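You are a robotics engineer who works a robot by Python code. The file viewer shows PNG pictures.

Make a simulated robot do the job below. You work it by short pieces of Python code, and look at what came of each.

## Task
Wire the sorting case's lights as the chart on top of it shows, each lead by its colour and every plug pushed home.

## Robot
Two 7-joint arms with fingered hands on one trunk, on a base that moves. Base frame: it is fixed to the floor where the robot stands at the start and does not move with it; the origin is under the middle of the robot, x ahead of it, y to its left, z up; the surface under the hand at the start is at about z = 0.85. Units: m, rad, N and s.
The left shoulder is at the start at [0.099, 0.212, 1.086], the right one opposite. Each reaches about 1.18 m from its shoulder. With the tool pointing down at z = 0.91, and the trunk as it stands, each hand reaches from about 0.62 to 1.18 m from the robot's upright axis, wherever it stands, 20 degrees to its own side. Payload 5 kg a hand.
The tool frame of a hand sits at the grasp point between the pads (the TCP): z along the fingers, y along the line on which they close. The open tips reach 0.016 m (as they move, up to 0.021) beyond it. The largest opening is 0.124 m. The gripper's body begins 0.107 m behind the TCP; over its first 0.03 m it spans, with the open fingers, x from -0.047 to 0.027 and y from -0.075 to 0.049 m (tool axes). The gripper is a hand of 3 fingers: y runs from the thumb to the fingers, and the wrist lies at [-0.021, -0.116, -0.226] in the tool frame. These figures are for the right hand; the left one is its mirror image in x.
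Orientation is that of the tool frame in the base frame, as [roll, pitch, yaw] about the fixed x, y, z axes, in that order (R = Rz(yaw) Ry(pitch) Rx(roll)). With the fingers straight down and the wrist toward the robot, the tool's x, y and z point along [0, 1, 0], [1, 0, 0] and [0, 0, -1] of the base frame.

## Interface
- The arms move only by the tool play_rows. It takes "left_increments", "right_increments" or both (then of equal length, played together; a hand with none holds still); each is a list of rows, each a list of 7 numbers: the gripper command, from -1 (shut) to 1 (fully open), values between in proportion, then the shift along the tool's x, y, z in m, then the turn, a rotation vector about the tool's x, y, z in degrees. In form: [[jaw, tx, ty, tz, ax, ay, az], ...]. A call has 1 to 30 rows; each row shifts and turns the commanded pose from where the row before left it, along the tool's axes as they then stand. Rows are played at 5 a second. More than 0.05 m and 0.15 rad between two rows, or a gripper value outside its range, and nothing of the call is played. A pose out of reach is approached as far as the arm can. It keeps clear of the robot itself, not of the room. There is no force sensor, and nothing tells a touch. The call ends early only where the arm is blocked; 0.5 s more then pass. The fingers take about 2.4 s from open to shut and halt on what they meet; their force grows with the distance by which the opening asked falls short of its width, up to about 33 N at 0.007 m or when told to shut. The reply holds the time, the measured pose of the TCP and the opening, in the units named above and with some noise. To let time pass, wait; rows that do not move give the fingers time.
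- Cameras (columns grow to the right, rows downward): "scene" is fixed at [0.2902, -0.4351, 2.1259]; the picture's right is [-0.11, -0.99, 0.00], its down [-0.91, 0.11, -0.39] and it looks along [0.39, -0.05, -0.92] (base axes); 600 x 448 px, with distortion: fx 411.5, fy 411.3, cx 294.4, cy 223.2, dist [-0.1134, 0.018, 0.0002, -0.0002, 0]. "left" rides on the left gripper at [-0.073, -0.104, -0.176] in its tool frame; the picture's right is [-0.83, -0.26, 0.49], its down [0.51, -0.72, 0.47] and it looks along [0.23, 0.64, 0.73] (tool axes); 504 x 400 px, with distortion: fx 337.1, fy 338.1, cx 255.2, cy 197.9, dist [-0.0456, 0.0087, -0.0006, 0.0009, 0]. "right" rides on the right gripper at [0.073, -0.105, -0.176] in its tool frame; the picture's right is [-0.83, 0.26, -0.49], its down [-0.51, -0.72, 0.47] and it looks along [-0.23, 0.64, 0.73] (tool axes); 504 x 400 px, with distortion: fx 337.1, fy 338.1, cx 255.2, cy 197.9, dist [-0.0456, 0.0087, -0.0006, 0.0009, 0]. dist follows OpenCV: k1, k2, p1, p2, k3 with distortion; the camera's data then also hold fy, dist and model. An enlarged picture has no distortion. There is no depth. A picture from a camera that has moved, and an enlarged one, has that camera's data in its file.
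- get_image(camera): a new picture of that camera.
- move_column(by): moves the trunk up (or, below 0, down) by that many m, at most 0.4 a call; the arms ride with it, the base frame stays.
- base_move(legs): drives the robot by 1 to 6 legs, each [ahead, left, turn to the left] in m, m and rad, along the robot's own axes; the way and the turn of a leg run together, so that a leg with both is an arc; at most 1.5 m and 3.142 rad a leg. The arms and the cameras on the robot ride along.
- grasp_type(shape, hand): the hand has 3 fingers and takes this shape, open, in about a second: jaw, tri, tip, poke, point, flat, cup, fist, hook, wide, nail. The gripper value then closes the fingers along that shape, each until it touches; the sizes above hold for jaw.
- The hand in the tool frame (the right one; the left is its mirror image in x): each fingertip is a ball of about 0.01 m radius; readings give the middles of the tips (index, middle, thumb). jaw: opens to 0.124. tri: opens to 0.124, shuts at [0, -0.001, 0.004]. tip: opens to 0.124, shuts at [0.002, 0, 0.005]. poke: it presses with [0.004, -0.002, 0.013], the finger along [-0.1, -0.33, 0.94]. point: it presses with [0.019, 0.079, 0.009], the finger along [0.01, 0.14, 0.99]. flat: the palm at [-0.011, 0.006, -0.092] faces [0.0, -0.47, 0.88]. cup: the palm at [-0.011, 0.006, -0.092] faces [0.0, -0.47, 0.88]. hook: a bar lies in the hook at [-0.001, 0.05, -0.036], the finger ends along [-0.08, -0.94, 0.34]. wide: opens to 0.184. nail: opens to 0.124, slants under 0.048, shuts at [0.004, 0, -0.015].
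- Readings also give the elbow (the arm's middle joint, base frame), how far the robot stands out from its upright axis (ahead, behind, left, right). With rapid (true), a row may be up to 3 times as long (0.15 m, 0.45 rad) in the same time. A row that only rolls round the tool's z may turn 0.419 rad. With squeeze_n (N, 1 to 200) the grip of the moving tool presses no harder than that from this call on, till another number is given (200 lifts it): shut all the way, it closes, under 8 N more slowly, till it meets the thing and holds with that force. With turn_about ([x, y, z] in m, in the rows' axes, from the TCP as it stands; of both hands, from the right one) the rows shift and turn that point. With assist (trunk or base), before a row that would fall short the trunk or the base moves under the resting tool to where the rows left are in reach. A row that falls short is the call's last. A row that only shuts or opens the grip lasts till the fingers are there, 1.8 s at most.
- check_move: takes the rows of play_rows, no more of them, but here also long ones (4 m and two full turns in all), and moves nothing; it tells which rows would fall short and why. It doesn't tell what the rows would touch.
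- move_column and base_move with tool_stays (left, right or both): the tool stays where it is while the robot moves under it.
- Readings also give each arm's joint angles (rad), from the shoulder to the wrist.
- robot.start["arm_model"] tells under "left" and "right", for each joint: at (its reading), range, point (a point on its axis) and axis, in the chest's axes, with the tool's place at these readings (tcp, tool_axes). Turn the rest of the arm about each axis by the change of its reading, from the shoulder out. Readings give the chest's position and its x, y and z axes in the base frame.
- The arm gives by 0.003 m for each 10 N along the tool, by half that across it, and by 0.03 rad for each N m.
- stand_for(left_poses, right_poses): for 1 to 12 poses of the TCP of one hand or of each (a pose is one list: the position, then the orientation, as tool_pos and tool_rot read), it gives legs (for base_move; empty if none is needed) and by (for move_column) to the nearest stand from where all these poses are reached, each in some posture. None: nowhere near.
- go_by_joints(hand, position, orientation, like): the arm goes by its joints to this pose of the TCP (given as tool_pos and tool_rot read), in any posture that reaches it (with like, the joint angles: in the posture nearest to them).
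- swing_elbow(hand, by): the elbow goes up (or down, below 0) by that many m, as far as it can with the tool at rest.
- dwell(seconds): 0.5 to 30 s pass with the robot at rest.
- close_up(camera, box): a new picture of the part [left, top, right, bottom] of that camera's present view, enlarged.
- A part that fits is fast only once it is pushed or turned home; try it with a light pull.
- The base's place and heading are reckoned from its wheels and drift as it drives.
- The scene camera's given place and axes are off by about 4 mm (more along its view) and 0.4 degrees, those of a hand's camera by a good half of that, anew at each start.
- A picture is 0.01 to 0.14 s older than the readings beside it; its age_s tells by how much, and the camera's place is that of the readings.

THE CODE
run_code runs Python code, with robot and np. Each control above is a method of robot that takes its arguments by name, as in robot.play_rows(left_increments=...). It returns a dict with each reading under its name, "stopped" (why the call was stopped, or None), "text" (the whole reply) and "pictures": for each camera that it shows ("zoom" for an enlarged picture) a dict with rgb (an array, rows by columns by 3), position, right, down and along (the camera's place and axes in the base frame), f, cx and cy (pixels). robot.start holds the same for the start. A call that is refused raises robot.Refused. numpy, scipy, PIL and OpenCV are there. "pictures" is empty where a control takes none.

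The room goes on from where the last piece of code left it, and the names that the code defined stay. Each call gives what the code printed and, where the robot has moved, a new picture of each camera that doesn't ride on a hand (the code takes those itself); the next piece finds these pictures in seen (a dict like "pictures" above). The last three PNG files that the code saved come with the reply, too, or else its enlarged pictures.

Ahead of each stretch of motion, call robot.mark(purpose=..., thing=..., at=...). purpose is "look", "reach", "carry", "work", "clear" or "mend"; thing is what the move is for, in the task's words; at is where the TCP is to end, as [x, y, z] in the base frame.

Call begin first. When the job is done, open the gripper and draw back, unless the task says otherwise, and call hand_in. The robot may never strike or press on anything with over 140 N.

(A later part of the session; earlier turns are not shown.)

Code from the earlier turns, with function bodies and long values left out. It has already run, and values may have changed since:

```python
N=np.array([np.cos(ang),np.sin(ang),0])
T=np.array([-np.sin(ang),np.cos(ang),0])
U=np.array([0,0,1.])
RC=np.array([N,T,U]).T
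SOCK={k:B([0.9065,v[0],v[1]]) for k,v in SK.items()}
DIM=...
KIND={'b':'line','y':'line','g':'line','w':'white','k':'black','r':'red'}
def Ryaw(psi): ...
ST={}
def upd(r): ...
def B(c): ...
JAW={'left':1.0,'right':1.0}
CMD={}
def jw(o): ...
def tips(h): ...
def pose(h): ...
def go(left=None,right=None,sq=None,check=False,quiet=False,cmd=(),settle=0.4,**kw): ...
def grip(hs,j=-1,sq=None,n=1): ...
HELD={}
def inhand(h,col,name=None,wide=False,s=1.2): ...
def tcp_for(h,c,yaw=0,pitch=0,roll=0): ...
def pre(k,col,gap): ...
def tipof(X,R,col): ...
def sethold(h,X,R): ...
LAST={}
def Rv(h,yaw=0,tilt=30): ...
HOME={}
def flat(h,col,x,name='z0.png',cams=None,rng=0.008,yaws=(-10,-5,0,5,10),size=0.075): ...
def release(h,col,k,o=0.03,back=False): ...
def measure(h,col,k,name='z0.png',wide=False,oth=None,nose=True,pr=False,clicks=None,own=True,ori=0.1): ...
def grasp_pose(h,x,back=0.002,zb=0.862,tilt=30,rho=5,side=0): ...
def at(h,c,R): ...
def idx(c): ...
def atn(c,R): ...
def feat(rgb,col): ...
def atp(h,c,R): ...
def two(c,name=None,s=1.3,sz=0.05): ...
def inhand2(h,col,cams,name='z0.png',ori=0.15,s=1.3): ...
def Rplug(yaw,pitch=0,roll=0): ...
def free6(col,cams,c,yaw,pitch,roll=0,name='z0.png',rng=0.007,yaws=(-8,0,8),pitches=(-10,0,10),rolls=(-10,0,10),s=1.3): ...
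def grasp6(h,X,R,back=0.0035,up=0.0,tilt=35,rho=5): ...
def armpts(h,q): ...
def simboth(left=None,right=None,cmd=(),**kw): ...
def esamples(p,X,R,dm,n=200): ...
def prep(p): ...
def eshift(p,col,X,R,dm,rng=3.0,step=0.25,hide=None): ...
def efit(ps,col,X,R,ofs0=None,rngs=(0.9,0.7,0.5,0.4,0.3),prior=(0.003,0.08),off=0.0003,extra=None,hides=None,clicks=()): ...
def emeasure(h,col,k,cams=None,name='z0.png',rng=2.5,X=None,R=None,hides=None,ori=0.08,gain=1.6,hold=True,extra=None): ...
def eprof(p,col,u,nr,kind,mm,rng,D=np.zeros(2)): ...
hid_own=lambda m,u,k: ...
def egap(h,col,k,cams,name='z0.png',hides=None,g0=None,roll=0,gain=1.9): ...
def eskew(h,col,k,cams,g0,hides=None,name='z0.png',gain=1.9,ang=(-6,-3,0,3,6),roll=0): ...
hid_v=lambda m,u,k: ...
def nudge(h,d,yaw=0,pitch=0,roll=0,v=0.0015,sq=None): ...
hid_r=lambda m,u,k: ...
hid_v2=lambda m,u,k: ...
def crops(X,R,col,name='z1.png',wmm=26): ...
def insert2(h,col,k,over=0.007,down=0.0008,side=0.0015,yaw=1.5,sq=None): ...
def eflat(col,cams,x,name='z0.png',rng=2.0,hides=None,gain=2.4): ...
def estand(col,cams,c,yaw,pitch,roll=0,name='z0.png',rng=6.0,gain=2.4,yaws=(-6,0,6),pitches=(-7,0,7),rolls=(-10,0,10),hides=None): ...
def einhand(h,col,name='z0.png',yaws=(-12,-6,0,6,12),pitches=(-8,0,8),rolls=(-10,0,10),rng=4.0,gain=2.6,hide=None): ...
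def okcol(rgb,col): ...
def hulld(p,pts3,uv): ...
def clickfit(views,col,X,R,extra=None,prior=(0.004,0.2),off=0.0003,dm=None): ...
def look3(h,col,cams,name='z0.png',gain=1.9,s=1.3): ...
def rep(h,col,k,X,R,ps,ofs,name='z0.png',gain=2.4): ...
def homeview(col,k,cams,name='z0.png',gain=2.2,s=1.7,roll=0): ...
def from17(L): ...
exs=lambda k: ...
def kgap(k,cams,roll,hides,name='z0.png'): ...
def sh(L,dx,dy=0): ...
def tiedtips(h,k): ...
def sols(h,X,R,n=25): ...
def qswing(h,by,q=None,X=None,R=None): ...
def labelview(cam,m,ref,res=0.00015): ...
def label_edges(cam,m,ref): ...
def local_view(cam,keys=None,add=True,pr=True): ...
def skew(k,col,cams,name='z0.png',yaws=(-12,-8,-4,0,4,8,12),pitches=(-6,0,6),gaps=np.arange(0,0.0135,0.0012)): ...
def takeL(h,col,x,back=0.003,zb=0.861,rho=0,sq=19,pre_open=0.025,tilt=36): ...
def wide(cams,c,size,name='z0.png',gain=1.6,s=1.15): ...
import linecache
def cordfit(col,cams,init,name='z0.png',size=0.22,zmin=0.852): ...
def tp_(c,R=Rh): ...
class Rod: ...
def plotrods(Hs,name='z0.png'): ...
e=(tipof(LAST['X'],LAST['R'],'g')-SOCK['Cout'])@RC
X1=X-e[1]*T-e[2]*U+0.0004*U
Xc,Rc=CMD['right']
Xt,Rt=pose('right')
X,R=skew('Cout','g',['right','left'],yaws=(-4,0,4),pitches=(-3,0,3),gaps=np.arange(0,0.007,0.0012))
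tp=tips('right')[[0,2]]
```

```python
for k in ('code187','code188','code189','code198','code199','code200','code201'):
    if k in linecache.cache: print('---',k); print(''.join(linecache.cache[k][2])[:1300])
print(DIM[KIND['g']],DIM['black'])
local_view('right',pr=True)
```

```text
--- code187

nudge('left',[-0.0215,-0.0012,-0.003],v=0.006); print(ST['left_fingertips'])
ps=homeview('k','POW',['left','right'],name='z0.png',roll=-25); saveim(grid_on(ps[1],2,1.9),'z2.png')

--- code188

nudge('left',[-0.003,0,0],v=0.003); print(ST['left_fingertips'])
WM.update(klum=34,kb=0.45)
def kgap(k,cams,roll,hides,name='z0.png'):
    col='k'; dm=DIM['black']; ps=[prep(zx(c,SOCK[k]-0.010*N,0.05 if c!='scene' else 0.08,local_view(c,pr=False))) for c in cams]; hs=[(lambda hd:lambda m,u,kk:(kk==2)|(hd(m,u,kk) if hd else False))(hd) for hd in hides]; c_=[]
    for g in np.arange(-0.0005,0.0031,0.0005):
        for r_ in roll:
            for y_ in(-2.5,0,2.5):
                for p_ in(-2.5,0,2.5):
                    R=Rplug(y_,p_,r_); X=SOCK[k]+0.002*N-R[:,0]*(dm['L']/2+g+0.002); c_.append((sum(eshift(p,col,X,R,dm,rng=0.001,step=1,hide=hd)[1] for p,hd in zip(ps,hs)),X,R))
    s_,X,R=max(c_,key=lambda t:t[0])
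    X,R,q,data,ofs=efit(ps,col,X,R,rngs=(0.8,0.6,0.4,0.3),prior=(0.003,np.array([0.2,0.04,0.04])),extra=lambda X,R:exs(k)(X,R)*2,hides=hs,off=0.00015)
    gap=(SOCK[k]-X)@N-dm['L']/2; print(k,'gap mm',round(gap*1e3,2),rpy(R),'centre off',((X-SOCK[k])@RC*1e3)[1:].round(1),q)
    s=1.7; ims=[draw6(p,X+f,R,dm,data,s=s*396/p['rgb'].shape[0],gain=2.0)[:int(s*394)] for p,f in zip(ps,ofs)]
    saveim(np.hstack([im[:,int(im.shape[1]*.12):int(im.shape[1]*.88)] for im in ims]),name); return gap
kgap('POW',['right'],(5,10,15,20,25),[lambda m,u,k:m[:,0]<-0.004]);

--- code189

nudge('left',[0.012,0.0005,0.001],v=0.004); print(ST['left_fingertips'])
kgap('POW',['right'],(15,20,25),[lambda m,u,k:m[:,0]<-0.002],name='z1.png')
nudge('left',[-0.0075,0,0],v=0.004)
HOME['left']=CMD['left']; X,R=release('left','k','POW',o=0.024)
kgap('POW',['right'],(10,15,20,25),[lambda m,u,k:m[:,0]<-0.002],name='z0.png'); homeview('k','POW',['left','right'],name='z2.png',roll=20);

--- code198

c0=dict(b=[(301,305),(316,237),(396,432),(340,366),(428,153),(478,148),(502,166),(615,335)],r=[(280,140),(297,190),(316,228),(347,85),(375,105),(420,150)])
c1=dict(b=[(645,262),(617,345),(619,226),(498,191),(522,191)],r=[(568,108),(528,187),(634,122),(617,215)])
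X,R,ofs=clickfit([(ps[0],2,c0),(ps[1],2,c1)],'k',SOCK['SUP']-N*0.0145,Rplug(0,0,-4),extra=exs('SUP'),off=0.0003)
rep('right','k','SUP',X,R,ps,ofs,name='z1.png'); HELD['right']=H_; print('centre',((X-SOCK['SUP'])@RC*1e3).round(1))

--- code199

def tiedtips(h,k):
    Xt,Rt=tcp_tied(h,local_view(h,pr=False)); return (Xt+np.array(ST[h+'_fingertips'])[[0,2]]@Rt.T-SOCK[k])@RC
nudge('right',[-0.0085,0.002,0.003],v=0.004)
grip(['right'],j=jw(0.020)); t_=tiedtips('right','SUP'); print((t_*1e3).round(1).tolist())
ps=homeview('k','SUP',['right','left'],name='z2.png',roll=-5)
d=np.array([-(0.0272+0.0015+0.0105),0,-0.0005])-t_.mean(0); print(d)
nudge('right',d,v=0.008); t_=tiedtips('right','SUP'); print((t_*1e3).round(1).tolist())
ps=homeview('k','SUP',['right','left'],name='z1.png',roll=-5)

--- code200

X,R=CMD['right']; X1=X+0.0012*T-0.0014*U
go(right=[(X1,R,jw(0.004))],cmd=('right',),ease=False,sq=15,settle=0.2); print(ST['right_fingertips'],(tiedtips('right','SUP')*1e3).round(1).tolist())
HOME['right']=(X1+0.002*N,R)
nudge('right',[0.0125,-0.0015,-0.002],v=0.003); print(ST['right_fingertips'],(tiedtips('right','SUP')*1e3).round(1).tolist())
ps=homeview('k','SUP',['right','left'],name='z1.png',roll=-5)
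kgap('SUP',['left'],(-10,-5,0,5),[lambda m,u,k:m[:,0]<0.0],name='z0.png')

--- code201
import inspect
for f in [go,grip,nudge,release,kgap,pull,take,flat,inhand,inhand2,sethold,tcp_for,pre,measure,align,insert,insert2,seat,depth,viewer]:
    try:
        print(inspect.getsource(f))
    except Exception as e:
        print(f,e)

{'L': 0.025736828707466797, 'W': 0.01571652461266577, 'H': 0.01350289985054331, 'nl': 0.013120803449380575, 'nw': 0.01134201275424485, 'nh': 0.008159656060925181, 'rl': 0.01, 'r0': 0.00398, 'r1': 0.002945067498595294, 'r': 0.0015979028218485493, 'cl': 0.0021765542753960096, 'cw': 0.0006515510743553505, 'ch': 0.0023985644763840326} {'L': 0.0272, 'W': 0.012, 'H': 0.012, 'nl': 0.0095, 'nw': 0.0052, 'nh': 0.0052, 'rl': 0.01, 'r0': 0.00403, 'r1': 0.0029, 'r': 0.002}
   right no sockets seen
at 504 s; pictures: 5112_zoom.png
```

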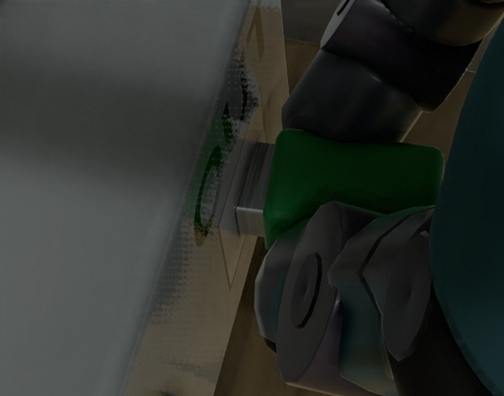

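```python
Xt,Rt=pose('right')
upd(robot.play_rows(right_increments=[[jw(0.021),0,0,0,0,0,0]])); JAW['right']=jw(0.021)
t_=(np.array([B(t) for t in tips('right')[[0,2]]])-SOCK['Cout'])@RC; print((t_*1e3).round(1))
d=np.array([-(0.0257+0.0044+0.0105),-0.0008,0.0015])-t_.mean(0); print(d)
Xt,Rt=pose('right'); go(right=[(Xt+RC@d,Rt)],v=0.008)
t_=(np.array([B(t) for t in tips('right')[[0,2]]])-SOCK['Cout'])@RC; print((t_*1e3).round(1)); local_view('right',pr=True)
X,R=skew('Cout','g',['right','left'],yaws=(-4,0,4),pitches=(-3,0,3),gaps=np.arange(0,0.007,0.0012))
print(((np.array([B(t) for t in tips('right')[[0,2]]])-X)@R*1e3).round(1))
```

```text
[[-10.  -20.   -1.2]
 [-12.4  18.3  -0.4]]
[-0.0294  0.0001  0.0023]
r 5 rows; err mm [-0.6 -0.7  0.6] deg [-0.08  0.06  0.05] open 0.0175 q [ 1.04  0.54 -0.56  1.15  0.13 -1.22  1.82] elb [ 0.29 -0.53  1.06]
[[-38.8 -21.9  -0.3]
 [-40.2  18.5   2.9]]
   right tie Cout[-2.2 -0.1] bad [] labels  shift [ 0.3  1.5 -0.7]
[(np.float64(1.53), np.float64(4.8), 4, 0), (np.float64(1.5), np.float64(4.8), 4, -3), (np.float64(1.5), np.float64(3.6), 4, 0), (np.float64(1.44), np.float64(3.6), 4, -3)]
Cout front-sock [-3.77 -1.12 -0.83] tip-sock [ 9.3 -0.1 -0.5] [-0.9 -1.3  4.4] [165, 87] 227 [-0.   0.3 -0.2 -0.1]
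[[-23.7 -18.1   1.1]
 [-21.9  22.3   4.9]]
at 507 s; pictures: scene, z0.png
```

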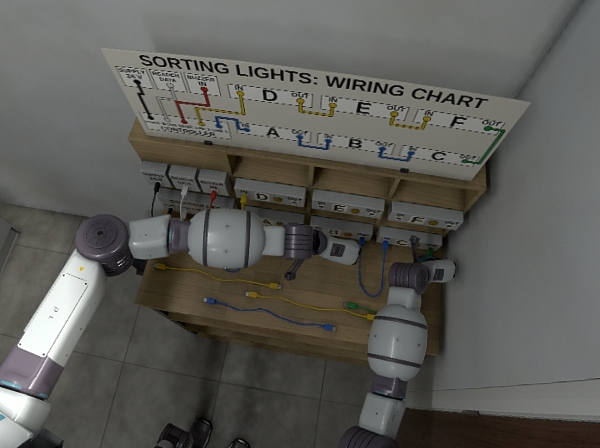

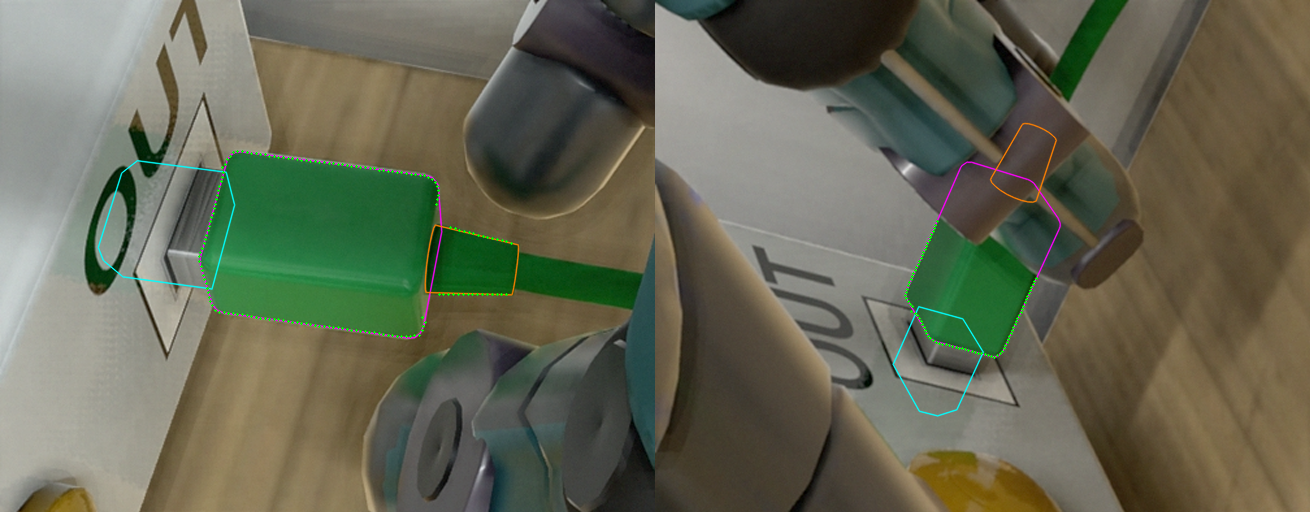

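```python
X,R=CMD['right']; X1=X+0.0008*T-0.001*U
go(right=[(X1,R,jw(0.004))],cmd=('right',),ease=False,sq=15,settle=0.2); print(ST['right_fingertips'],(tiedtips('right','Cout')*1e3).round(1).tolist())
nudge('right',[0.0125,0.001,-0.0012],v=0.003); print(ST['right_fingertips'],(tiedtips('right','Cout')*1e3).round(1).tolist())
X,R=skew('Cout','g',['right','left'],yaws=(-4,0,4),pitches=(-3,0,3),gaps=np.arange(0,0.005,0.001))
```

```text
r 2 rows; err mm [-0.4 -0.3  1.7] deg [-0.01  0.09  0.04] open 0.0125 q [ 1.04  0.54 -0.56  1.15  0.13 -1.22  1.82] elb [ 0.29 -0.53  1.06]
[[0.0027, 0.0097, 0.003], [-0.0119, -0.0045, -0.067], [0.0016, -0.0108, 0.0021]] [[-39.7, -9.3, 2.5], [-40.2, 11.2, 3.8]]
r 5 rows; err mm [-7.4 -2.9  1.3] deg [-0.05  0.46 -0.45] open 0.0079 q [ 1.06  0.52 -0.56  1.12  0.12 -1.22  1.82] elb [ 0.3  -0.52  1.07]
[[0.0027, 0.0112, 0.0046], [-0.0122, -0.004, -0.0645], [-0.0001, -0.0109, 0.0024]] [[-33.6, -13.0, -0.2], [-36.0, 9.2, 1.4]]
[(np.float64(1.23), np.float64(3.0), 4, -3), (np.float64(1.23), np.float64(3.0), 4, 0), (np.float64(1.22), np.float64(2.0), 4, -3), (np.float64(1.21), np.float64(4.0), 4, 0)]
Cout front-sock [-2.66 -1.37 -1.38] tip-sock [10.4 -0.5 -0.9] [-1.  -2.   3.8] [118, 95] 192 [ 0.   0.4 -0.4 -0.1]
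at 510 s; pictures: scene, z0.png
```

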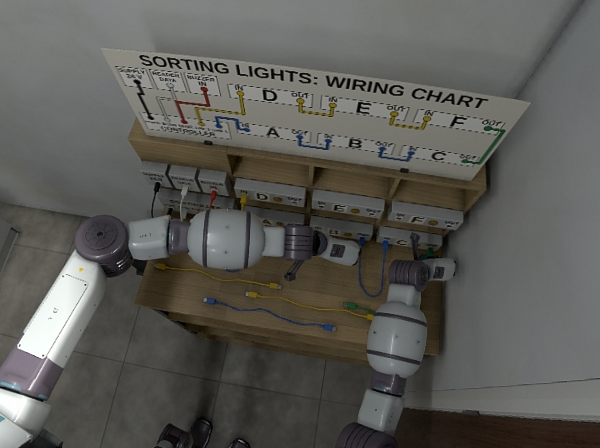

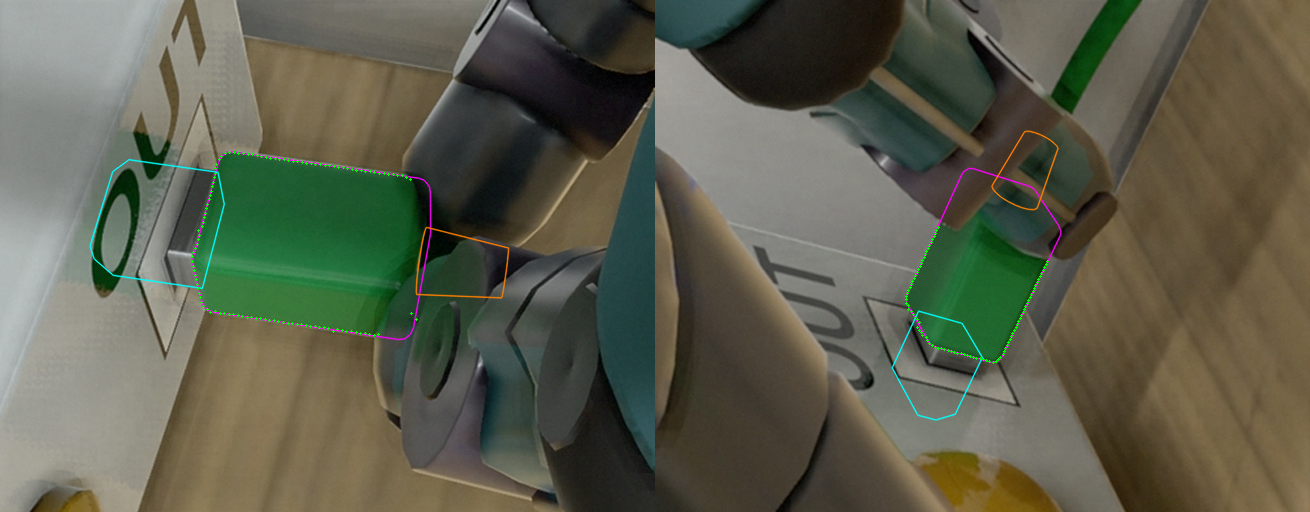

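```python
nudge('right',[0.0005,0.0038,0.0016],v=0.0015); print(ST['right_fingertips'],(tiedtips('right','Cout')*1e3).round(1).tolist())
X,R=skew('Cout','g',['right','left'],yaws=(-4,0,4),pitches=(-3,0,3),gaps=np.arange(0,0.005,0.001))
```

```text
r 3 rows; err mm [-6.5 -3.2  1.9] deg [-0.01  0.53 -0.61] open 0.0066 q [ 1.06  0.52 -0.56  1.12  0.12 -1.23  1.82] elb [ 0.31 -0.52  1.07]
[[0.0027, 0.0112, 0.0046], [-0.0122, -0.004, -0.0645], [-0.0009, -0.01, 0.0028]] [[-32.0, -9.1, 1.8], [-34.9, 12.3, 2.7]]
[(np.float64(1.28), np.float64(1.0), -4, 3), (np.float64(1.27), np.float64(1.0), 0, 0), (np.float64(1.25), np.float64(0.0), 0, -3), (np.float64(1.25), np.float64(1.0), 0, 3)]
Cout front-sock [-0.09 -0.27 -0.76] tip-sock [13.  -0.2 -0.5] [-1.  -1.1  0.1] [117, 94] 200 [-0.   0.3 -0.2 -0.1]
at 511 s; pictures: scene, z0.png
```

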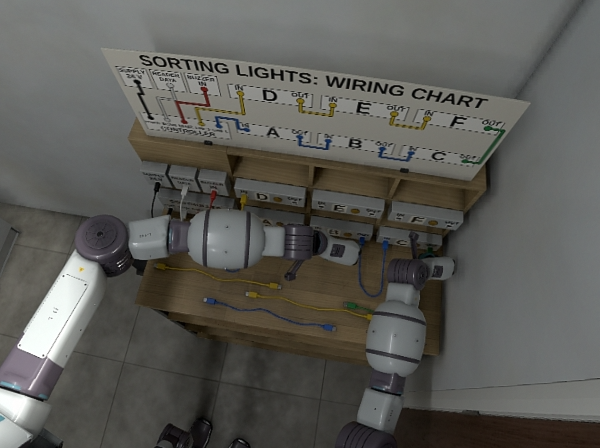

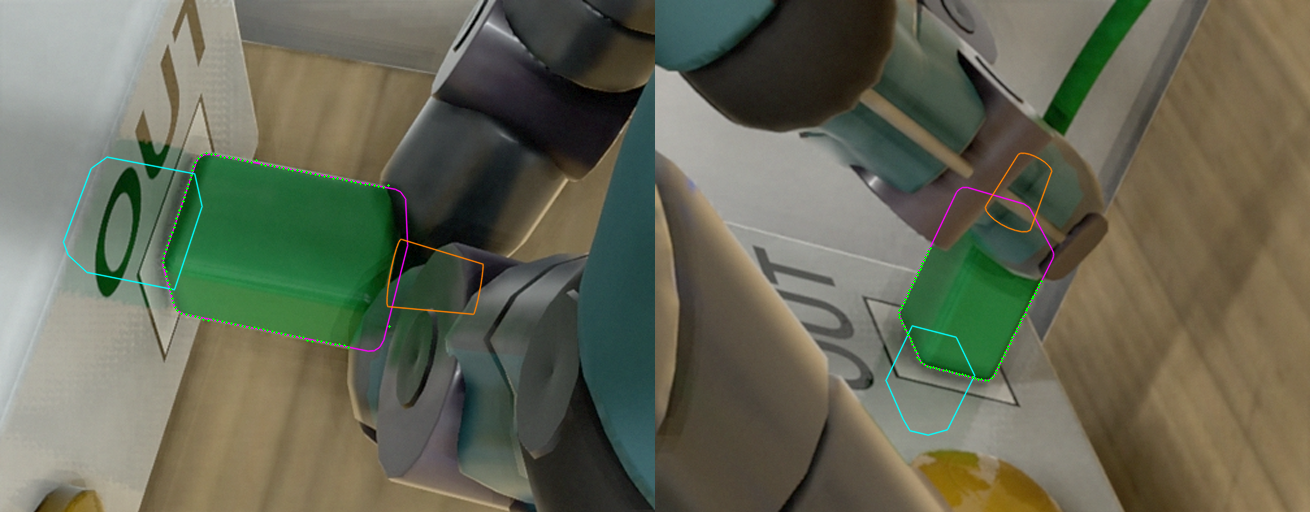

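```python
nudge('right',[-0.0115,-0.003,0.0012],v=0.005); print(ST['right_fingertips'],(tiedtips('right','Cout')*1e3).round(1).tolist())
X,R=skew('Cout','g',['right','left'],yaws=(-4,0,4),pitches=(-3,0,3),gaps=np.arange(0,0.005,0.001))
xgB=flat('left','g',np.array([0.695,-0.46,np.radians(78)]),cams=['left','scene'],name='z1.png',rng=0.015)
```

```text
r 3 rows; err mm [1.1 0.5 1.7] deg [-0.02  0.09 -0.16] open 0.0045 q [ 1.04  0.53 -0.56  1.15  0.12 -1.23  1.82] elb [ 0.29 -0.52  1.06]
[[0.0027, 0.0102, 0.0051], [-0.0121, -0.0039, -0.0654], [0.0007, -0.0114, 0.0029]] [[-35.1, -7.4, 2.6], [-37.0, 14.2, 4.6]]
[(np.float64(1.37), np.float64(0.0), 0, -3), (np.float64(1.36), np.float64(0.0), -4, 3), (np.float64(1.35), np.float64(1.0), 0, -3), (np.float64(1.35), np.float64(1.0), -4, 3)]
Cout front-sock [-0.21 -0.04 -0.57] tip-sock [12.9 -0.4 -0.5] [-1.4 -0.2 -1.6] [128, 100] 212 [-0.   0.2 -0.2 -0.1]
flat g [ 0.6901 -0.4698] 84.0 149 0.64
at 512 s; pictures: scene, z0.png, z1.png
```

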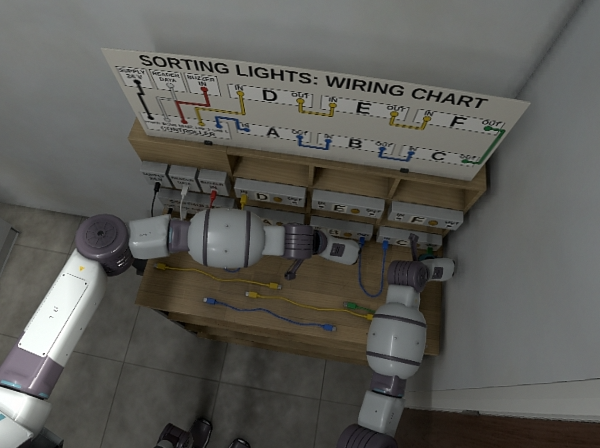

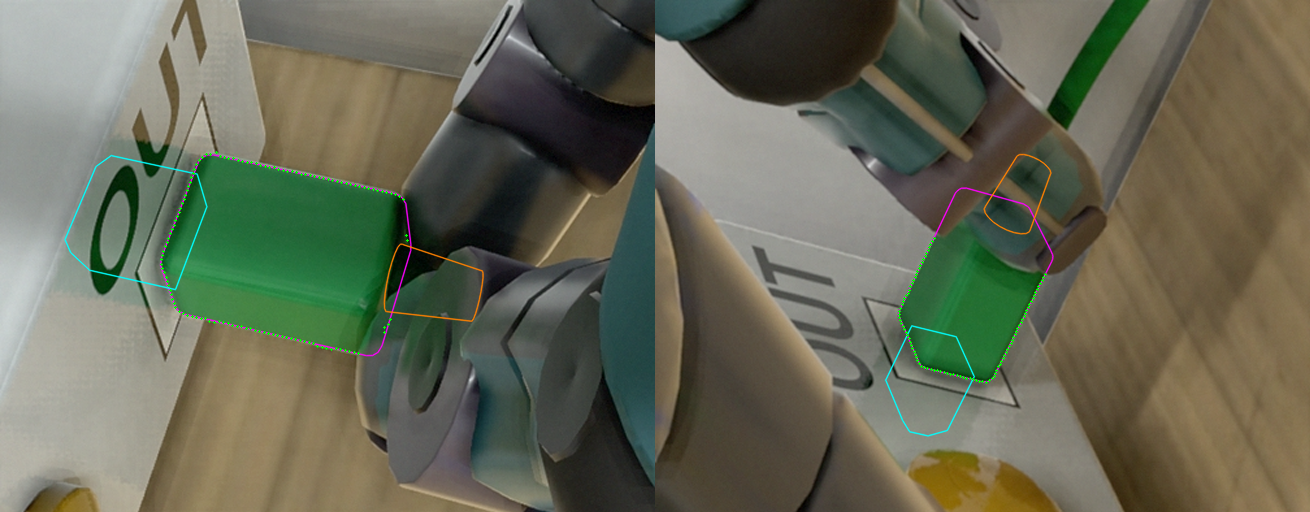

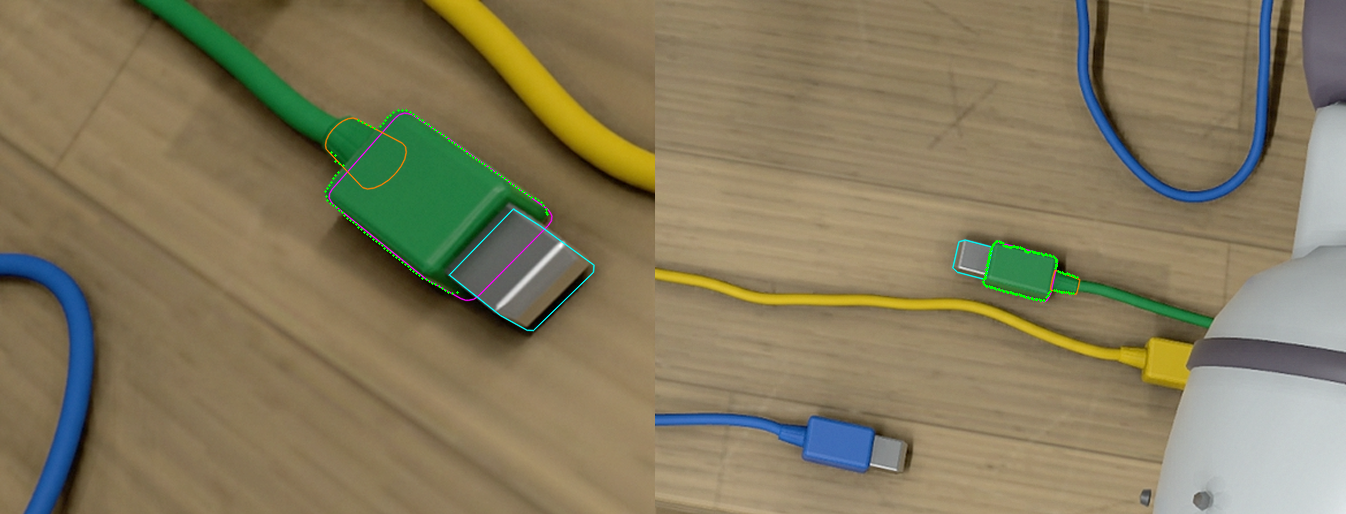

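```python
HOME['right']=pose('right'); Xr,Rr=release('right','g','Cout',o=0.021)
gB=grasp_pose('left',np.r_[xgB[:2],xgB[2]+np.radians(2)],back=0.0045,zb=0.860,tilt=36,rho=0,side=0.0025)
vw=at('left',[0.835,-0.405,1.155],Rv('left',-6,31))
Rw=[(Xr-0.03*Rr[:,2]+0.003*T,Rr),at('right',[0.78,-0.61,0.975],Rv('left',35,36)),at('right',[0.705,-0.50,0.925],Rv('left',76,36)),(gB[0]+0.026*U,gB[1],jw(0.021))]
Lw=[at('left',[0.83,-0.40,1.02],Rv('left',-6,31)),at('left',[0.83,-0.39,1.10],Rv('left',-6,31)),at('left',[0.833,-0.40,1.145],Rv('left',-6,31)),vw]
simboth(Lw,Rw,v=0.03)
go(left=Lw,right=Rw,v=0.03,check=True)
```

```text
1: gap 0.078(8,5) wall 0.010 chord 0.301 marg 0.66 0.77 q6 -0.68 -1.23
2: gap 0.082(8,5) wall 0.011 chord 0.306 marg 0.68 0.75 q6 -0.70 -1.26
3: gap 0.089(8,5) wall 0.013 chord 0.311 marg 0.69 0.72 q6 -0.73 -1.28
4: gap 0.108(8,5) wall 0.016 chord 0.311 marg 0.70 0.77 q6 -0.75 -1.24
5: gap 0.121(8,12) wall 0.024 chord 0.306 marg 0.71 0.81 q6 -0.76 -1.20
6: gap 0.118(8,12) wall 0.033 chord 0.298 marg 0.71 0.86 q6 -0.78 -1.15
7: gap 0.117(8,12) wall 0.044 chord 0.289 marg 0.72 0.91 q6 -0.79 -1.10
8: gap 0.119(8,12) wall 0.055 chord 0.279 marg 0.72 0.93 q6 -0.81 -1.05
9: gap 0.125(8,12) wall 0.067 chord 0.272 marg 0.72 0.90 q6 -0.82 -0.98
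10: gap 0.132(8,12) wall 0.073 chord 0.267 marg 0.72 0.88 q6 -0.83 -0.93
11: gap 0.141(8,12) wall 0.068 chord 0.262 marg 0.72 0.86 q6 -0.84 -0.88
12: gap 0.149(8,12) wall 0.063 chord 0.260 marg 0.72 0.86 q6 -0.84 -0.84
13: gap 0.159(8,12) wall 0.060 chord 0.260 marg 0.71 0.85 q6 -0.85 -0.80
14: gap 0.169(8,12) wall 0.059 chord 0.262 marg 0.71 0.86 q6 -0.86 -0.78
15: gap 0.179(8,12) wall 0.058 chord 0.268 marg 0.70 0.87 q6 -0.87 -0.78
16: gap 0.187(9,8) wall 0.059 chord 0.277 marg 0.70 0.89 q6 -0.88 -0.79
17: gap 0.198(9,8) wall 0.062 chord 0.293 marg 0.69 0.92 q6 -0.88 -0.81
18: gap 0.209(9,8) wall 0.065 chord 0.308 marg 0.69 0.95 q6 -0.89 -0.83
19: gap 0.213(9,12) wall 0.066 chord 0.313 marg 0.68 0.96 q6 -0.89 -0.84
19: gap 0.213(9,12) wall 0.066 chord 0.313 marg 0.68 0.96 q6 -0.89 -0.84
19 rows: every row is in reach
left fingertips at the last pose, as now bent (base frame): [[0.687, -0.632, 1.153], [0.678, -0.601, 1.214], [0.704, -0.591, 1.155]]
right fingertips at the last pose, as now bent (base frame): [[0.562, -0.646, 0.886], [0.523, -0.683, 0.928], [0.522, -0.635, 0.886]]
at 513 s; pictures: scene
```

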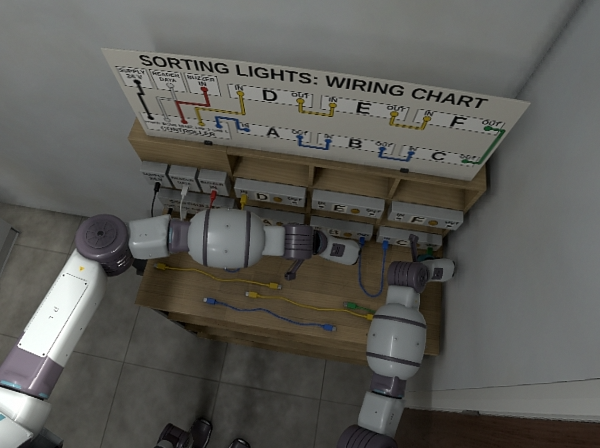

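```python
robot.mark(purpose='reach',thing='green lead, second plug',at=gB[0].tolist())
go(left=Lw,right=Rw,v=0.03)
xgB=flat('right','g',xgB,cams=['right','scene'],name='z1.png',rng=0.006)
X,R=skew('Cout','g',['scene','left'],yaws=(-4,0,4),pitches=(-3,0,3),gaps=np.arange(0,0.005,0.001))
```

```text
l 19 rows; err mm [-1.8  0.7 -0.3] deg [ 0.21 -0.17  0.07] open 0.0256 q [ 1.86  0.29 -1.56  1.44  1.23 -0.84 -0.29] elb [0.65 0.15 1.35]
r 19 rows; err mm [2.5 2.3 0.5] deg [-0.16  0.02  0.05] open 0.0227 q [ 0.79  0.91 -0.64  1.56  1.54 -0.83  0.15] elb [ 0.13 -0.62  1.09]
flat g [ 0.6898 -0.4695] 84.6 86 0.1
[(np.float64(1.99), np.float64(0.0), 0, 0), (np.float64(1.98), np.float64(0.0), 0, -3), (np.float64(1.98), np.float64(1.0), 0, -3), (np.float64(1.98), np.float64(0.0), -4, 3)]
Cout front-sock [-0.16  0.39 -0.39] tip-sock [13.   0.2 -0.2] [-0.6 -0.8 -1. ] [55, 169] 205 [-0.1 -0.1 -0.  -0.1]
at 517 s; pictures: scene, z1.png, z0.png
```

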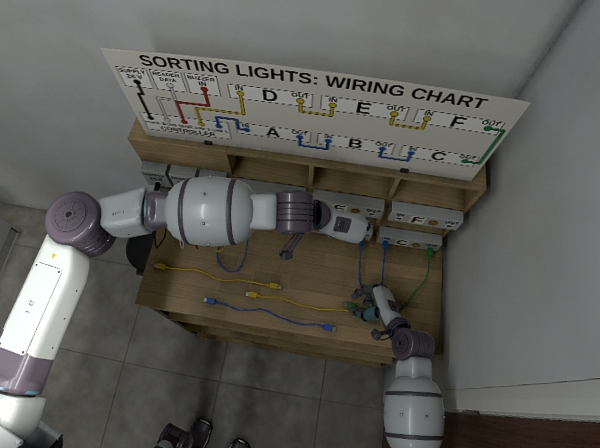

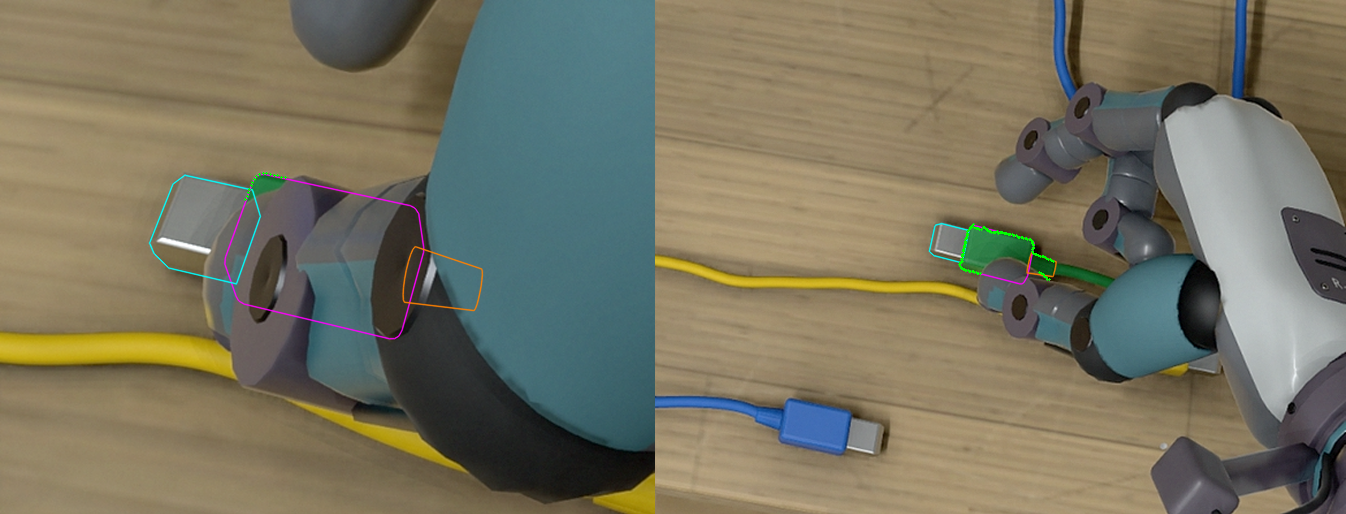

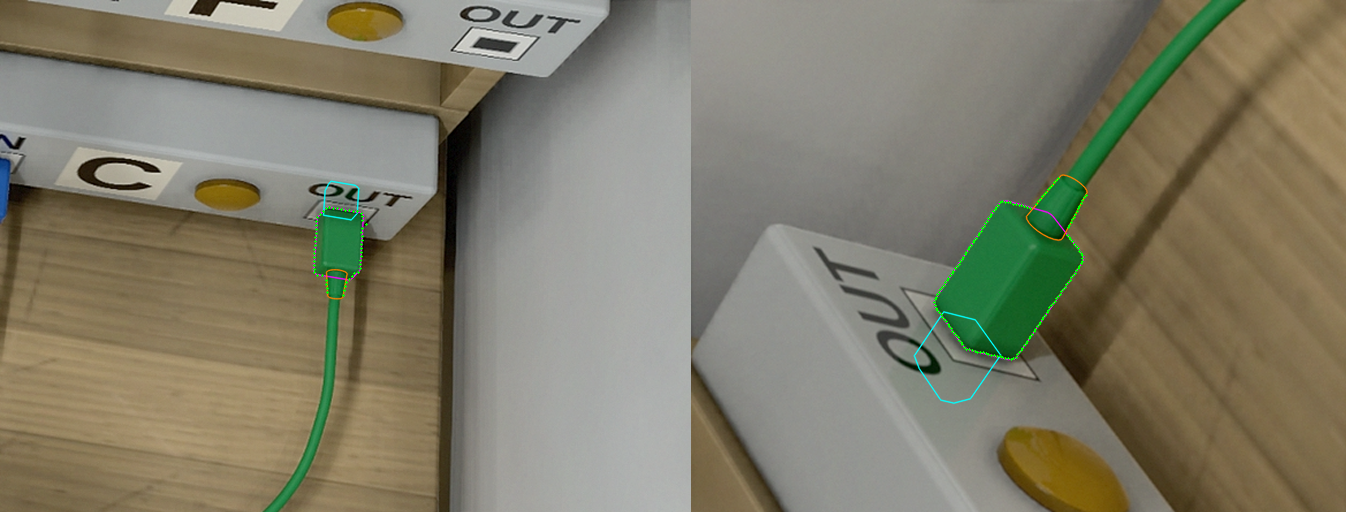

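```python
gB=grasp_pose('left',np.r_[xgB[:2],xgB[2]+np.radians(2)],back=0.0055,zb=0.860,tilt=36,rho=0,side=0.002)
go(right=[(gB[0]+0.012*U,gB[1],jw(0.021),0.014),(gB[0]+0.0005*U,gB[1],jw(0.021),0.007)])
tp=tips('right')[[0,2]]; Rp=Ryaw(xgB[2]); print(tp.round(4),((np.array([B(t) for t in tp])-B([xgB[0],xgB[1],0.8568]))@Rp*1e3).round(1).tolist())
wide(['scene','right'],[xgB[0],xgB[1],0.86],0.07,gain=1.9,name='z1.png')
```

```text
r 4 rows; err mm [-2.9 -2.9  2.5] deg [-0.15  0.06 -0.24] open 0.0236 q [ 0.77  0.9  -0.64  1.52  1.56 -0.82  0.09] elb [ 0.12 -0.61  1.08]
[[ 0.7089 -0.477   0.8643]
 [ 0.669  -0.4772  0.8642]] [[-5.7, -19.7, 7.5], [-9.6, 20.0, 7.4]]
at 518 s; pictures: scene, z1.png
```

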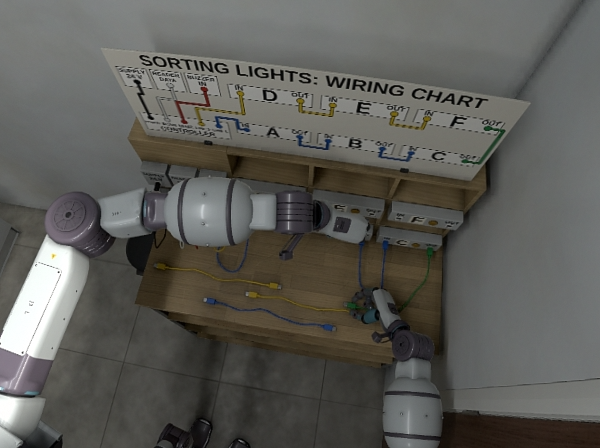

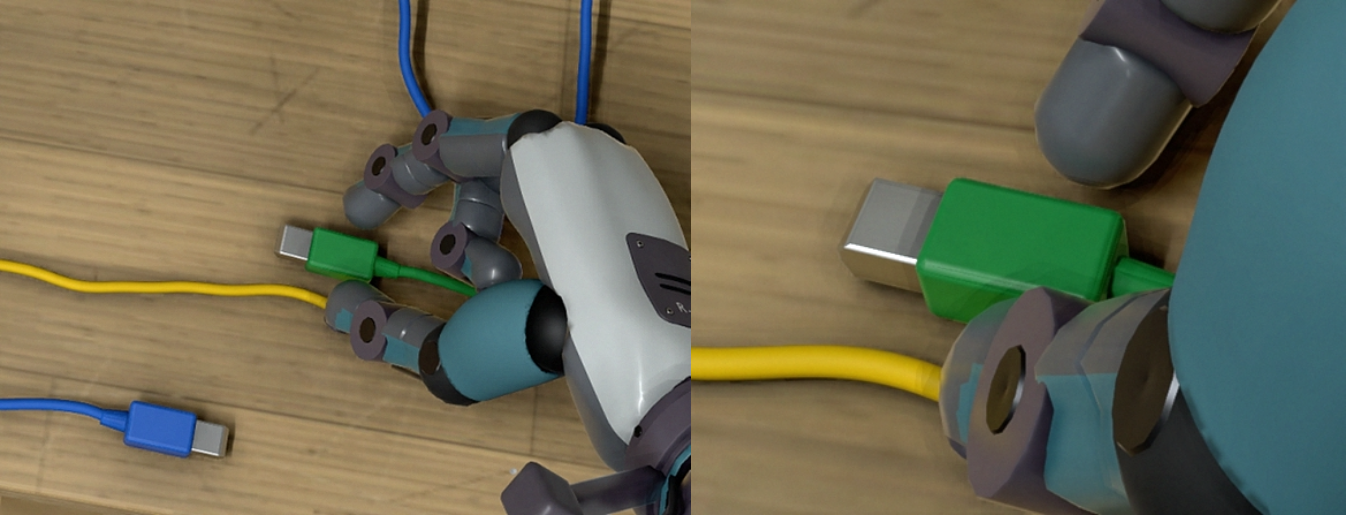

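```python
Xc,Rc=CMD['right']; d=RC@np.array([0.003,0.0035,0])
go(right=[(Xc+d*0.7+0.001*U,Rc,None,0.003),(Xc+d-0.0012*U,Rc,None,0.003)],cmd=('right',),ease=False,settle=0.2)
tp=tips('right')[[0,2]]; print(tp.round(4),((np.array([B(t) for t in tp])-B([xgB[0],xgB[1],0.8568]))@Rp*1e3).round(1).tolist())
grip(['right'],sq=14); grip(['right'],sq=14); tp=tips('right')[[0,2]]; print(tp.round(4))
Xp=B([xgB[0],xgB[1],0.8572]); Xp=Xp+Rp[:,1]*((B(tp.mean(0))-Xp)@Rp[:,1]); sethold('right',Xp,Rp)
X,R,p,im=inhand('right','g',name='z0.png'); print('tool frame',(HELD['right'][0]*1e3).round(1))
wide(['scene','right'],[xgB[0],xgB[1],0.86],0.07,gain=1.9,name='z1.png')
```

```text
r 2 rows; err mm [-1.4 -5.3  3.9] deg [-0.29  0.28 -0.21] open 0.0231 q [ 0.78  0.89 -0.64  1.51  1.56 -0.83  0.09] elb [ 0.13 -0.61  1.08]
[[ 0.7133 -0.4759  0.8644]
 [ 0.6714 -0.4762  0.8633]] [[-4.1, -24.0, 7.6], [-8.3, 17.7, 6.5]]
r open 0.0081 tips [0.004, 0.0093, 0.0059] [0.0021, -0.0204, 0.0036] dev [-4.3 -5.8  4.3]
r open 0.008 tips [0.004, 0.0093, 0.0059] [0.0021, -0.0204, 0.0036] dev [-4.4 -5.8  4.3]
[[ 0.7001 -0.474   0.8647]
 [ 0.6703 -0.475   0.8657]]
r plug [ 0.6859 -0.4697  0.8598] [-5.8  0.  90.9] tips in plug [[-4.4, -14.6, 3.4], [-5.1, 15.0, 7.5]] {'n': 76, 'med': 0.034, 'sd': array([0.09, 0.1 , 0.18, 0.32, 0.33, 0.16])}
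tool frame [ 3.8 -5.1 11.9]
at 522 s; pictures: scene, z0.png, z1.png
```

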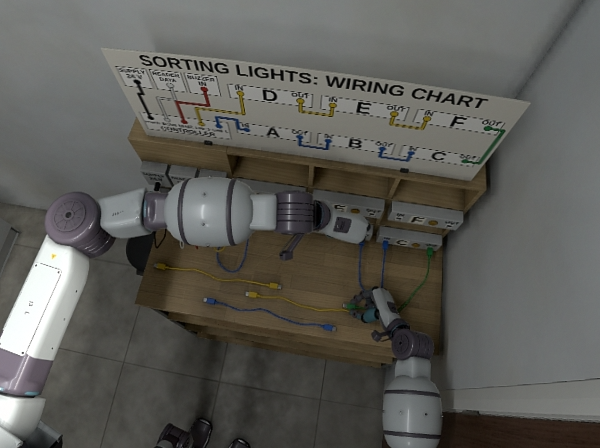

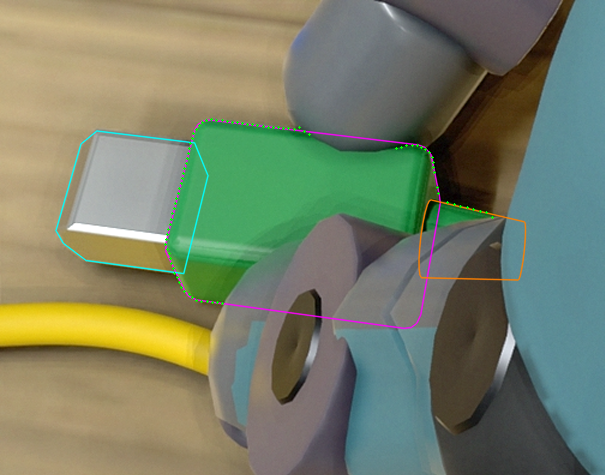

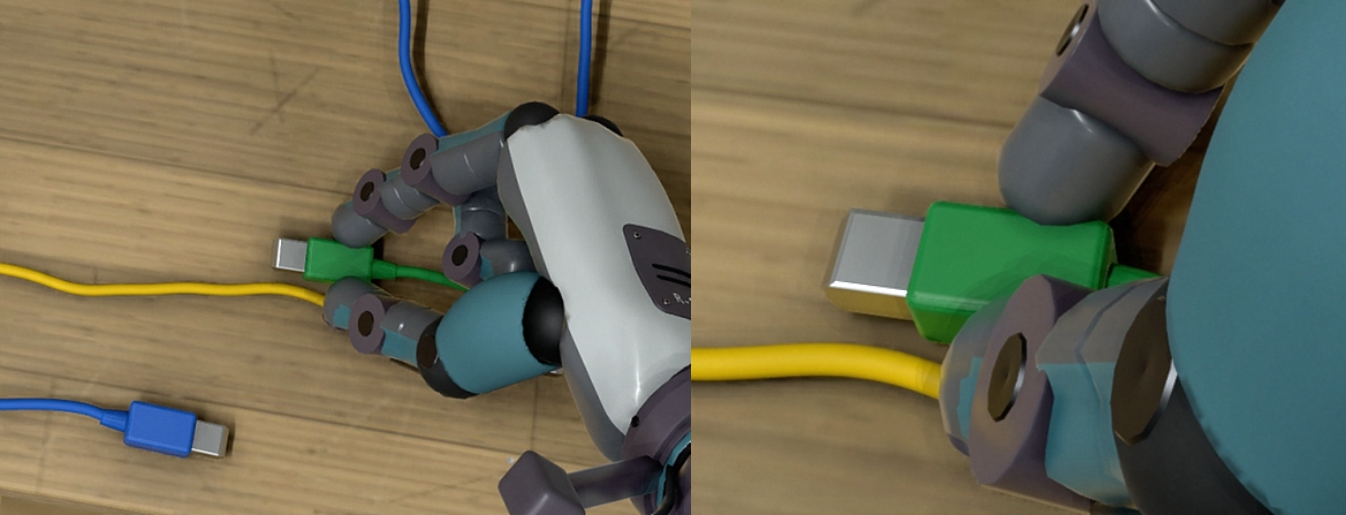

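```python
Xt,Rt=pose('right')
robot.mark(purpose='carry',thing='green plug to F OUT',at=tcp_for('right',pre('Fout','g',0.012))[0].tolist())
go(right=[(Xt+0.004*U+0.001*N,Rt,None,0.003),(Xt+0.018*U+0.008*N,Rt,None,0.007)],cmd=('right',),sq=9); print(ST['right_fingertips'])
X,R,p,im=inhand('right','g',name='z0.png'); print('tool frame',(HELD['right'][0]*1e3).round(1))
wide(['scene','right'],[xgB[0],xgB[1],0.87],0.09,gain=1.9,name='z1.png')
```

```text
r 7 rows; err mm [-1.5  0.3 -2.5] deg [ 0.05 -0.24 -0.07] open 0.0059 q [ 0.79  0.9  -0.64  1.52  1.55 -0.84  0.12] elb [ 0.13 -0.62  1.08]
[[0.0032, 0.011, 0.0058], [-0.0116, -0.0039, -0.0686], [-0.0012, -0.0211, 0.0045]]
r plug [ 0.6927 -0.4703  0.875 ] [-7.8  1.6 90.5] tips in plug [[-4.4, -16.0, 2.6], [-6.4, 16.2, 5.5]] {'n': 75, 'med': 0.022, 'sd': array([0.11, 0.11, 0.24, 0.31, 0.48, 0.19])}
tool frame [ 2.9 -4.8 11.6]
at 524 s; pictures: scene, z0.png, z1.png
```

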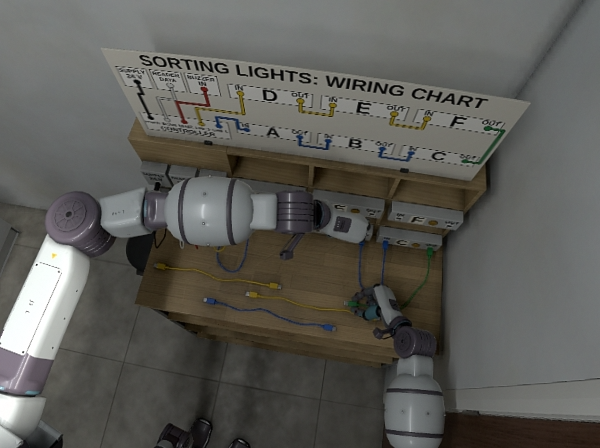

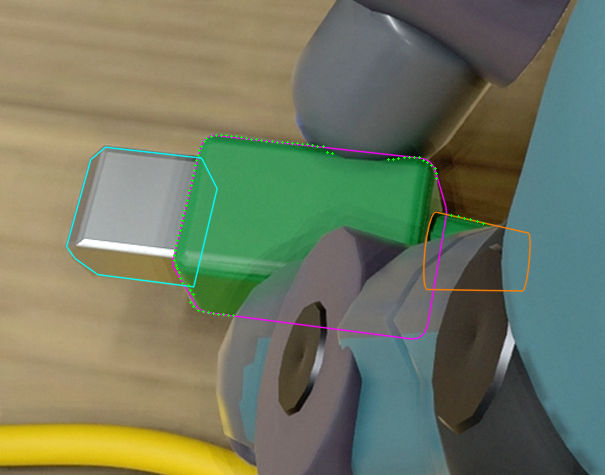

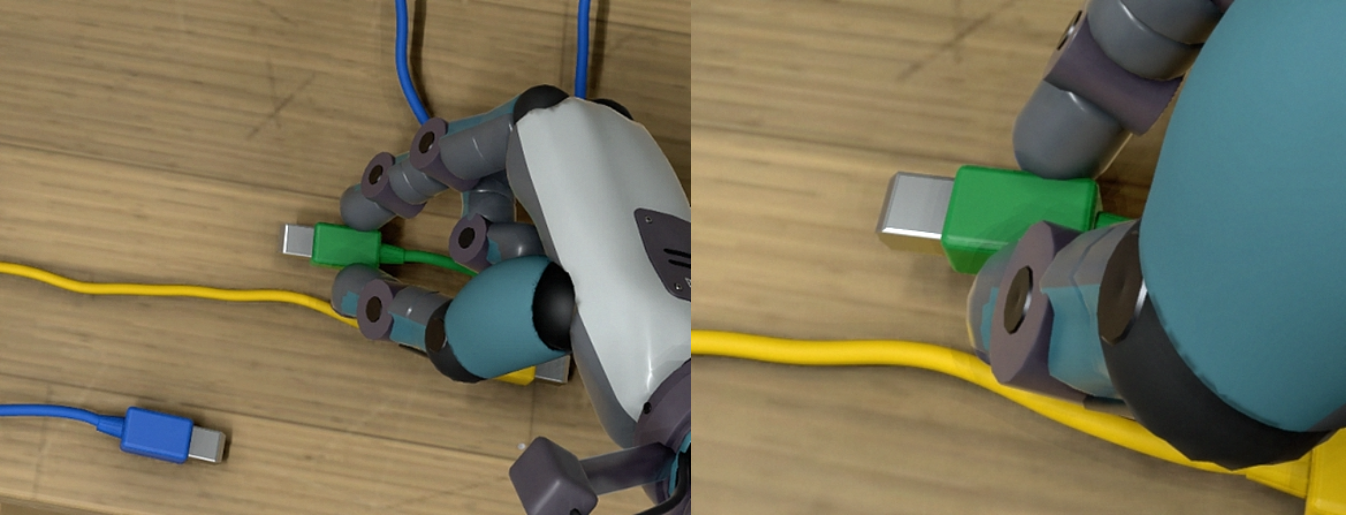

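```python
HELD['right']=(HELD['right'][0]+np.array([0,0,0.001]),HELD['right'][1])
Rw=[tcp_for('right',[0.725,-0.50,0.955],yaw=72,roll=-7),tcp_for('right',[0.80,-0.605,1.055],yaw=28,roll=-6),tcp_for('right',pre('Fout','g',0.014)+[0,0.012,0],roll=-4)]
simboth(None,Rw,v=0.028)
go(right=Rw,v=0.028,cmd=('right',)); print(ST['right_fingertips'])
X,R=measure('right','g','Fout',pr=True,wide=True)
wide(['scene','left'],[0.82,-0.72,1.10],0.22,gain=1.6,name='z1.png')
```

```text
1: gap 0.207(9,12) wall 0.065  marg 0.98 q6 -0.84
2: gap 0.198(9,12) wall 0.063  marg 0.95 q6 -0.82
3: gap 0.184(8,12) wall 0.061  marg 0.91 q6 -0.80
4: gap 0.169(8,12) wall 0.059  marg 0.87 q6 -0.79
5: gap 0.156(8,12) wall 0.055  marg 0.85 q6 -0.80
6: gap 0.143(8,12) wall 0.054  marg 0.82 q6 -0.82
7: gap 0.132(8,12) wall 0.053  marg 0.80 q6 -0.86
8: gap 0.122(8,12) wall 0.054  marg 0.79 q6 -0.92
9: gap 0.113(8,12) wall 0.057  marg 0.78 q6 -0.98
10: gap 0.105(8,12) wall 0.060  marg 0.79 q6 -1.05
11: gap 0.099(8,12) wall 0.065  marg 0.80 q6 -1.12
12: gap 0.094(8,12) wall 0.071  marg 0.82 q6 -1.18
13: gap 0.092(8,12) wall 0.062  marg 0.76 q6 -1.25
14: gap 0.094(8,12) wall 0.052  marg 0.70 q6 -1.31
15: gap 0.100(8,12) wall 0.040  marg 0.64 q6 -1.37
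16: gap 0.089(8,5) wall 0.027  marg 0.60 q6 -1.41
17: gap 0.082(8,5) wall 0.019  marg 0.57 q6 -1.43
18: gap 0.081(8,5) wall 0.017  marg 0.57 q6 -1.44
18: gap 0.081(8,5) wall 0.017  marg 0.57 q6 -1.44
r 18 rows; err mm [-2.1 -0.1 -2.5] deg [ 0.22 -0.14 -0.12] open 0.0065 q [ 1.15  0.66 -0.58  1.41  0.26 -1.44  1.88] elb [ 0.28 -0.58  1.12]
[[0.0032, 0.011, 0.0058], [-0.0124, -0.0026, -0.0713], [-0.0011, -0.0206, 0.0037]]
   right tie Fout[1.8 3.6] bad [] labels  shift [-1.3 -0.2 -0.4]
  own [-3.5 -0.8  1.7] tip [-18.5  12.5  -1.1] 67
   left tie Eout[0.1 1. ] Fout[-0.2  0.9] Bin[0.7 0.7] Bout[0.5 0.9] Cin[0.3 0.9] bad [] labels El:-0.1 Er:-0.0 Et:0.0 Eb:0.1 shift [ 0.9 -0.5 -1.4]
  two [-1.3 -3.1  2.8] tip [-17.5  11.6  -3.1] [84, 75] 133
  nose 1 shift mm [0.  0.3] score 0.58 0.46
r Fout plug [-0.9 -3.2  2.9] tip-sock [-17.4  11.6  -3.1] tips [[-4.1, -14.1, 6.5], [-4.8, 17.8, 8.5]] [84, 143] 186 [ 0.  -0.  -0.1 -0.1]
at 528 s; pictures: scene, z0.png, z1.png
```

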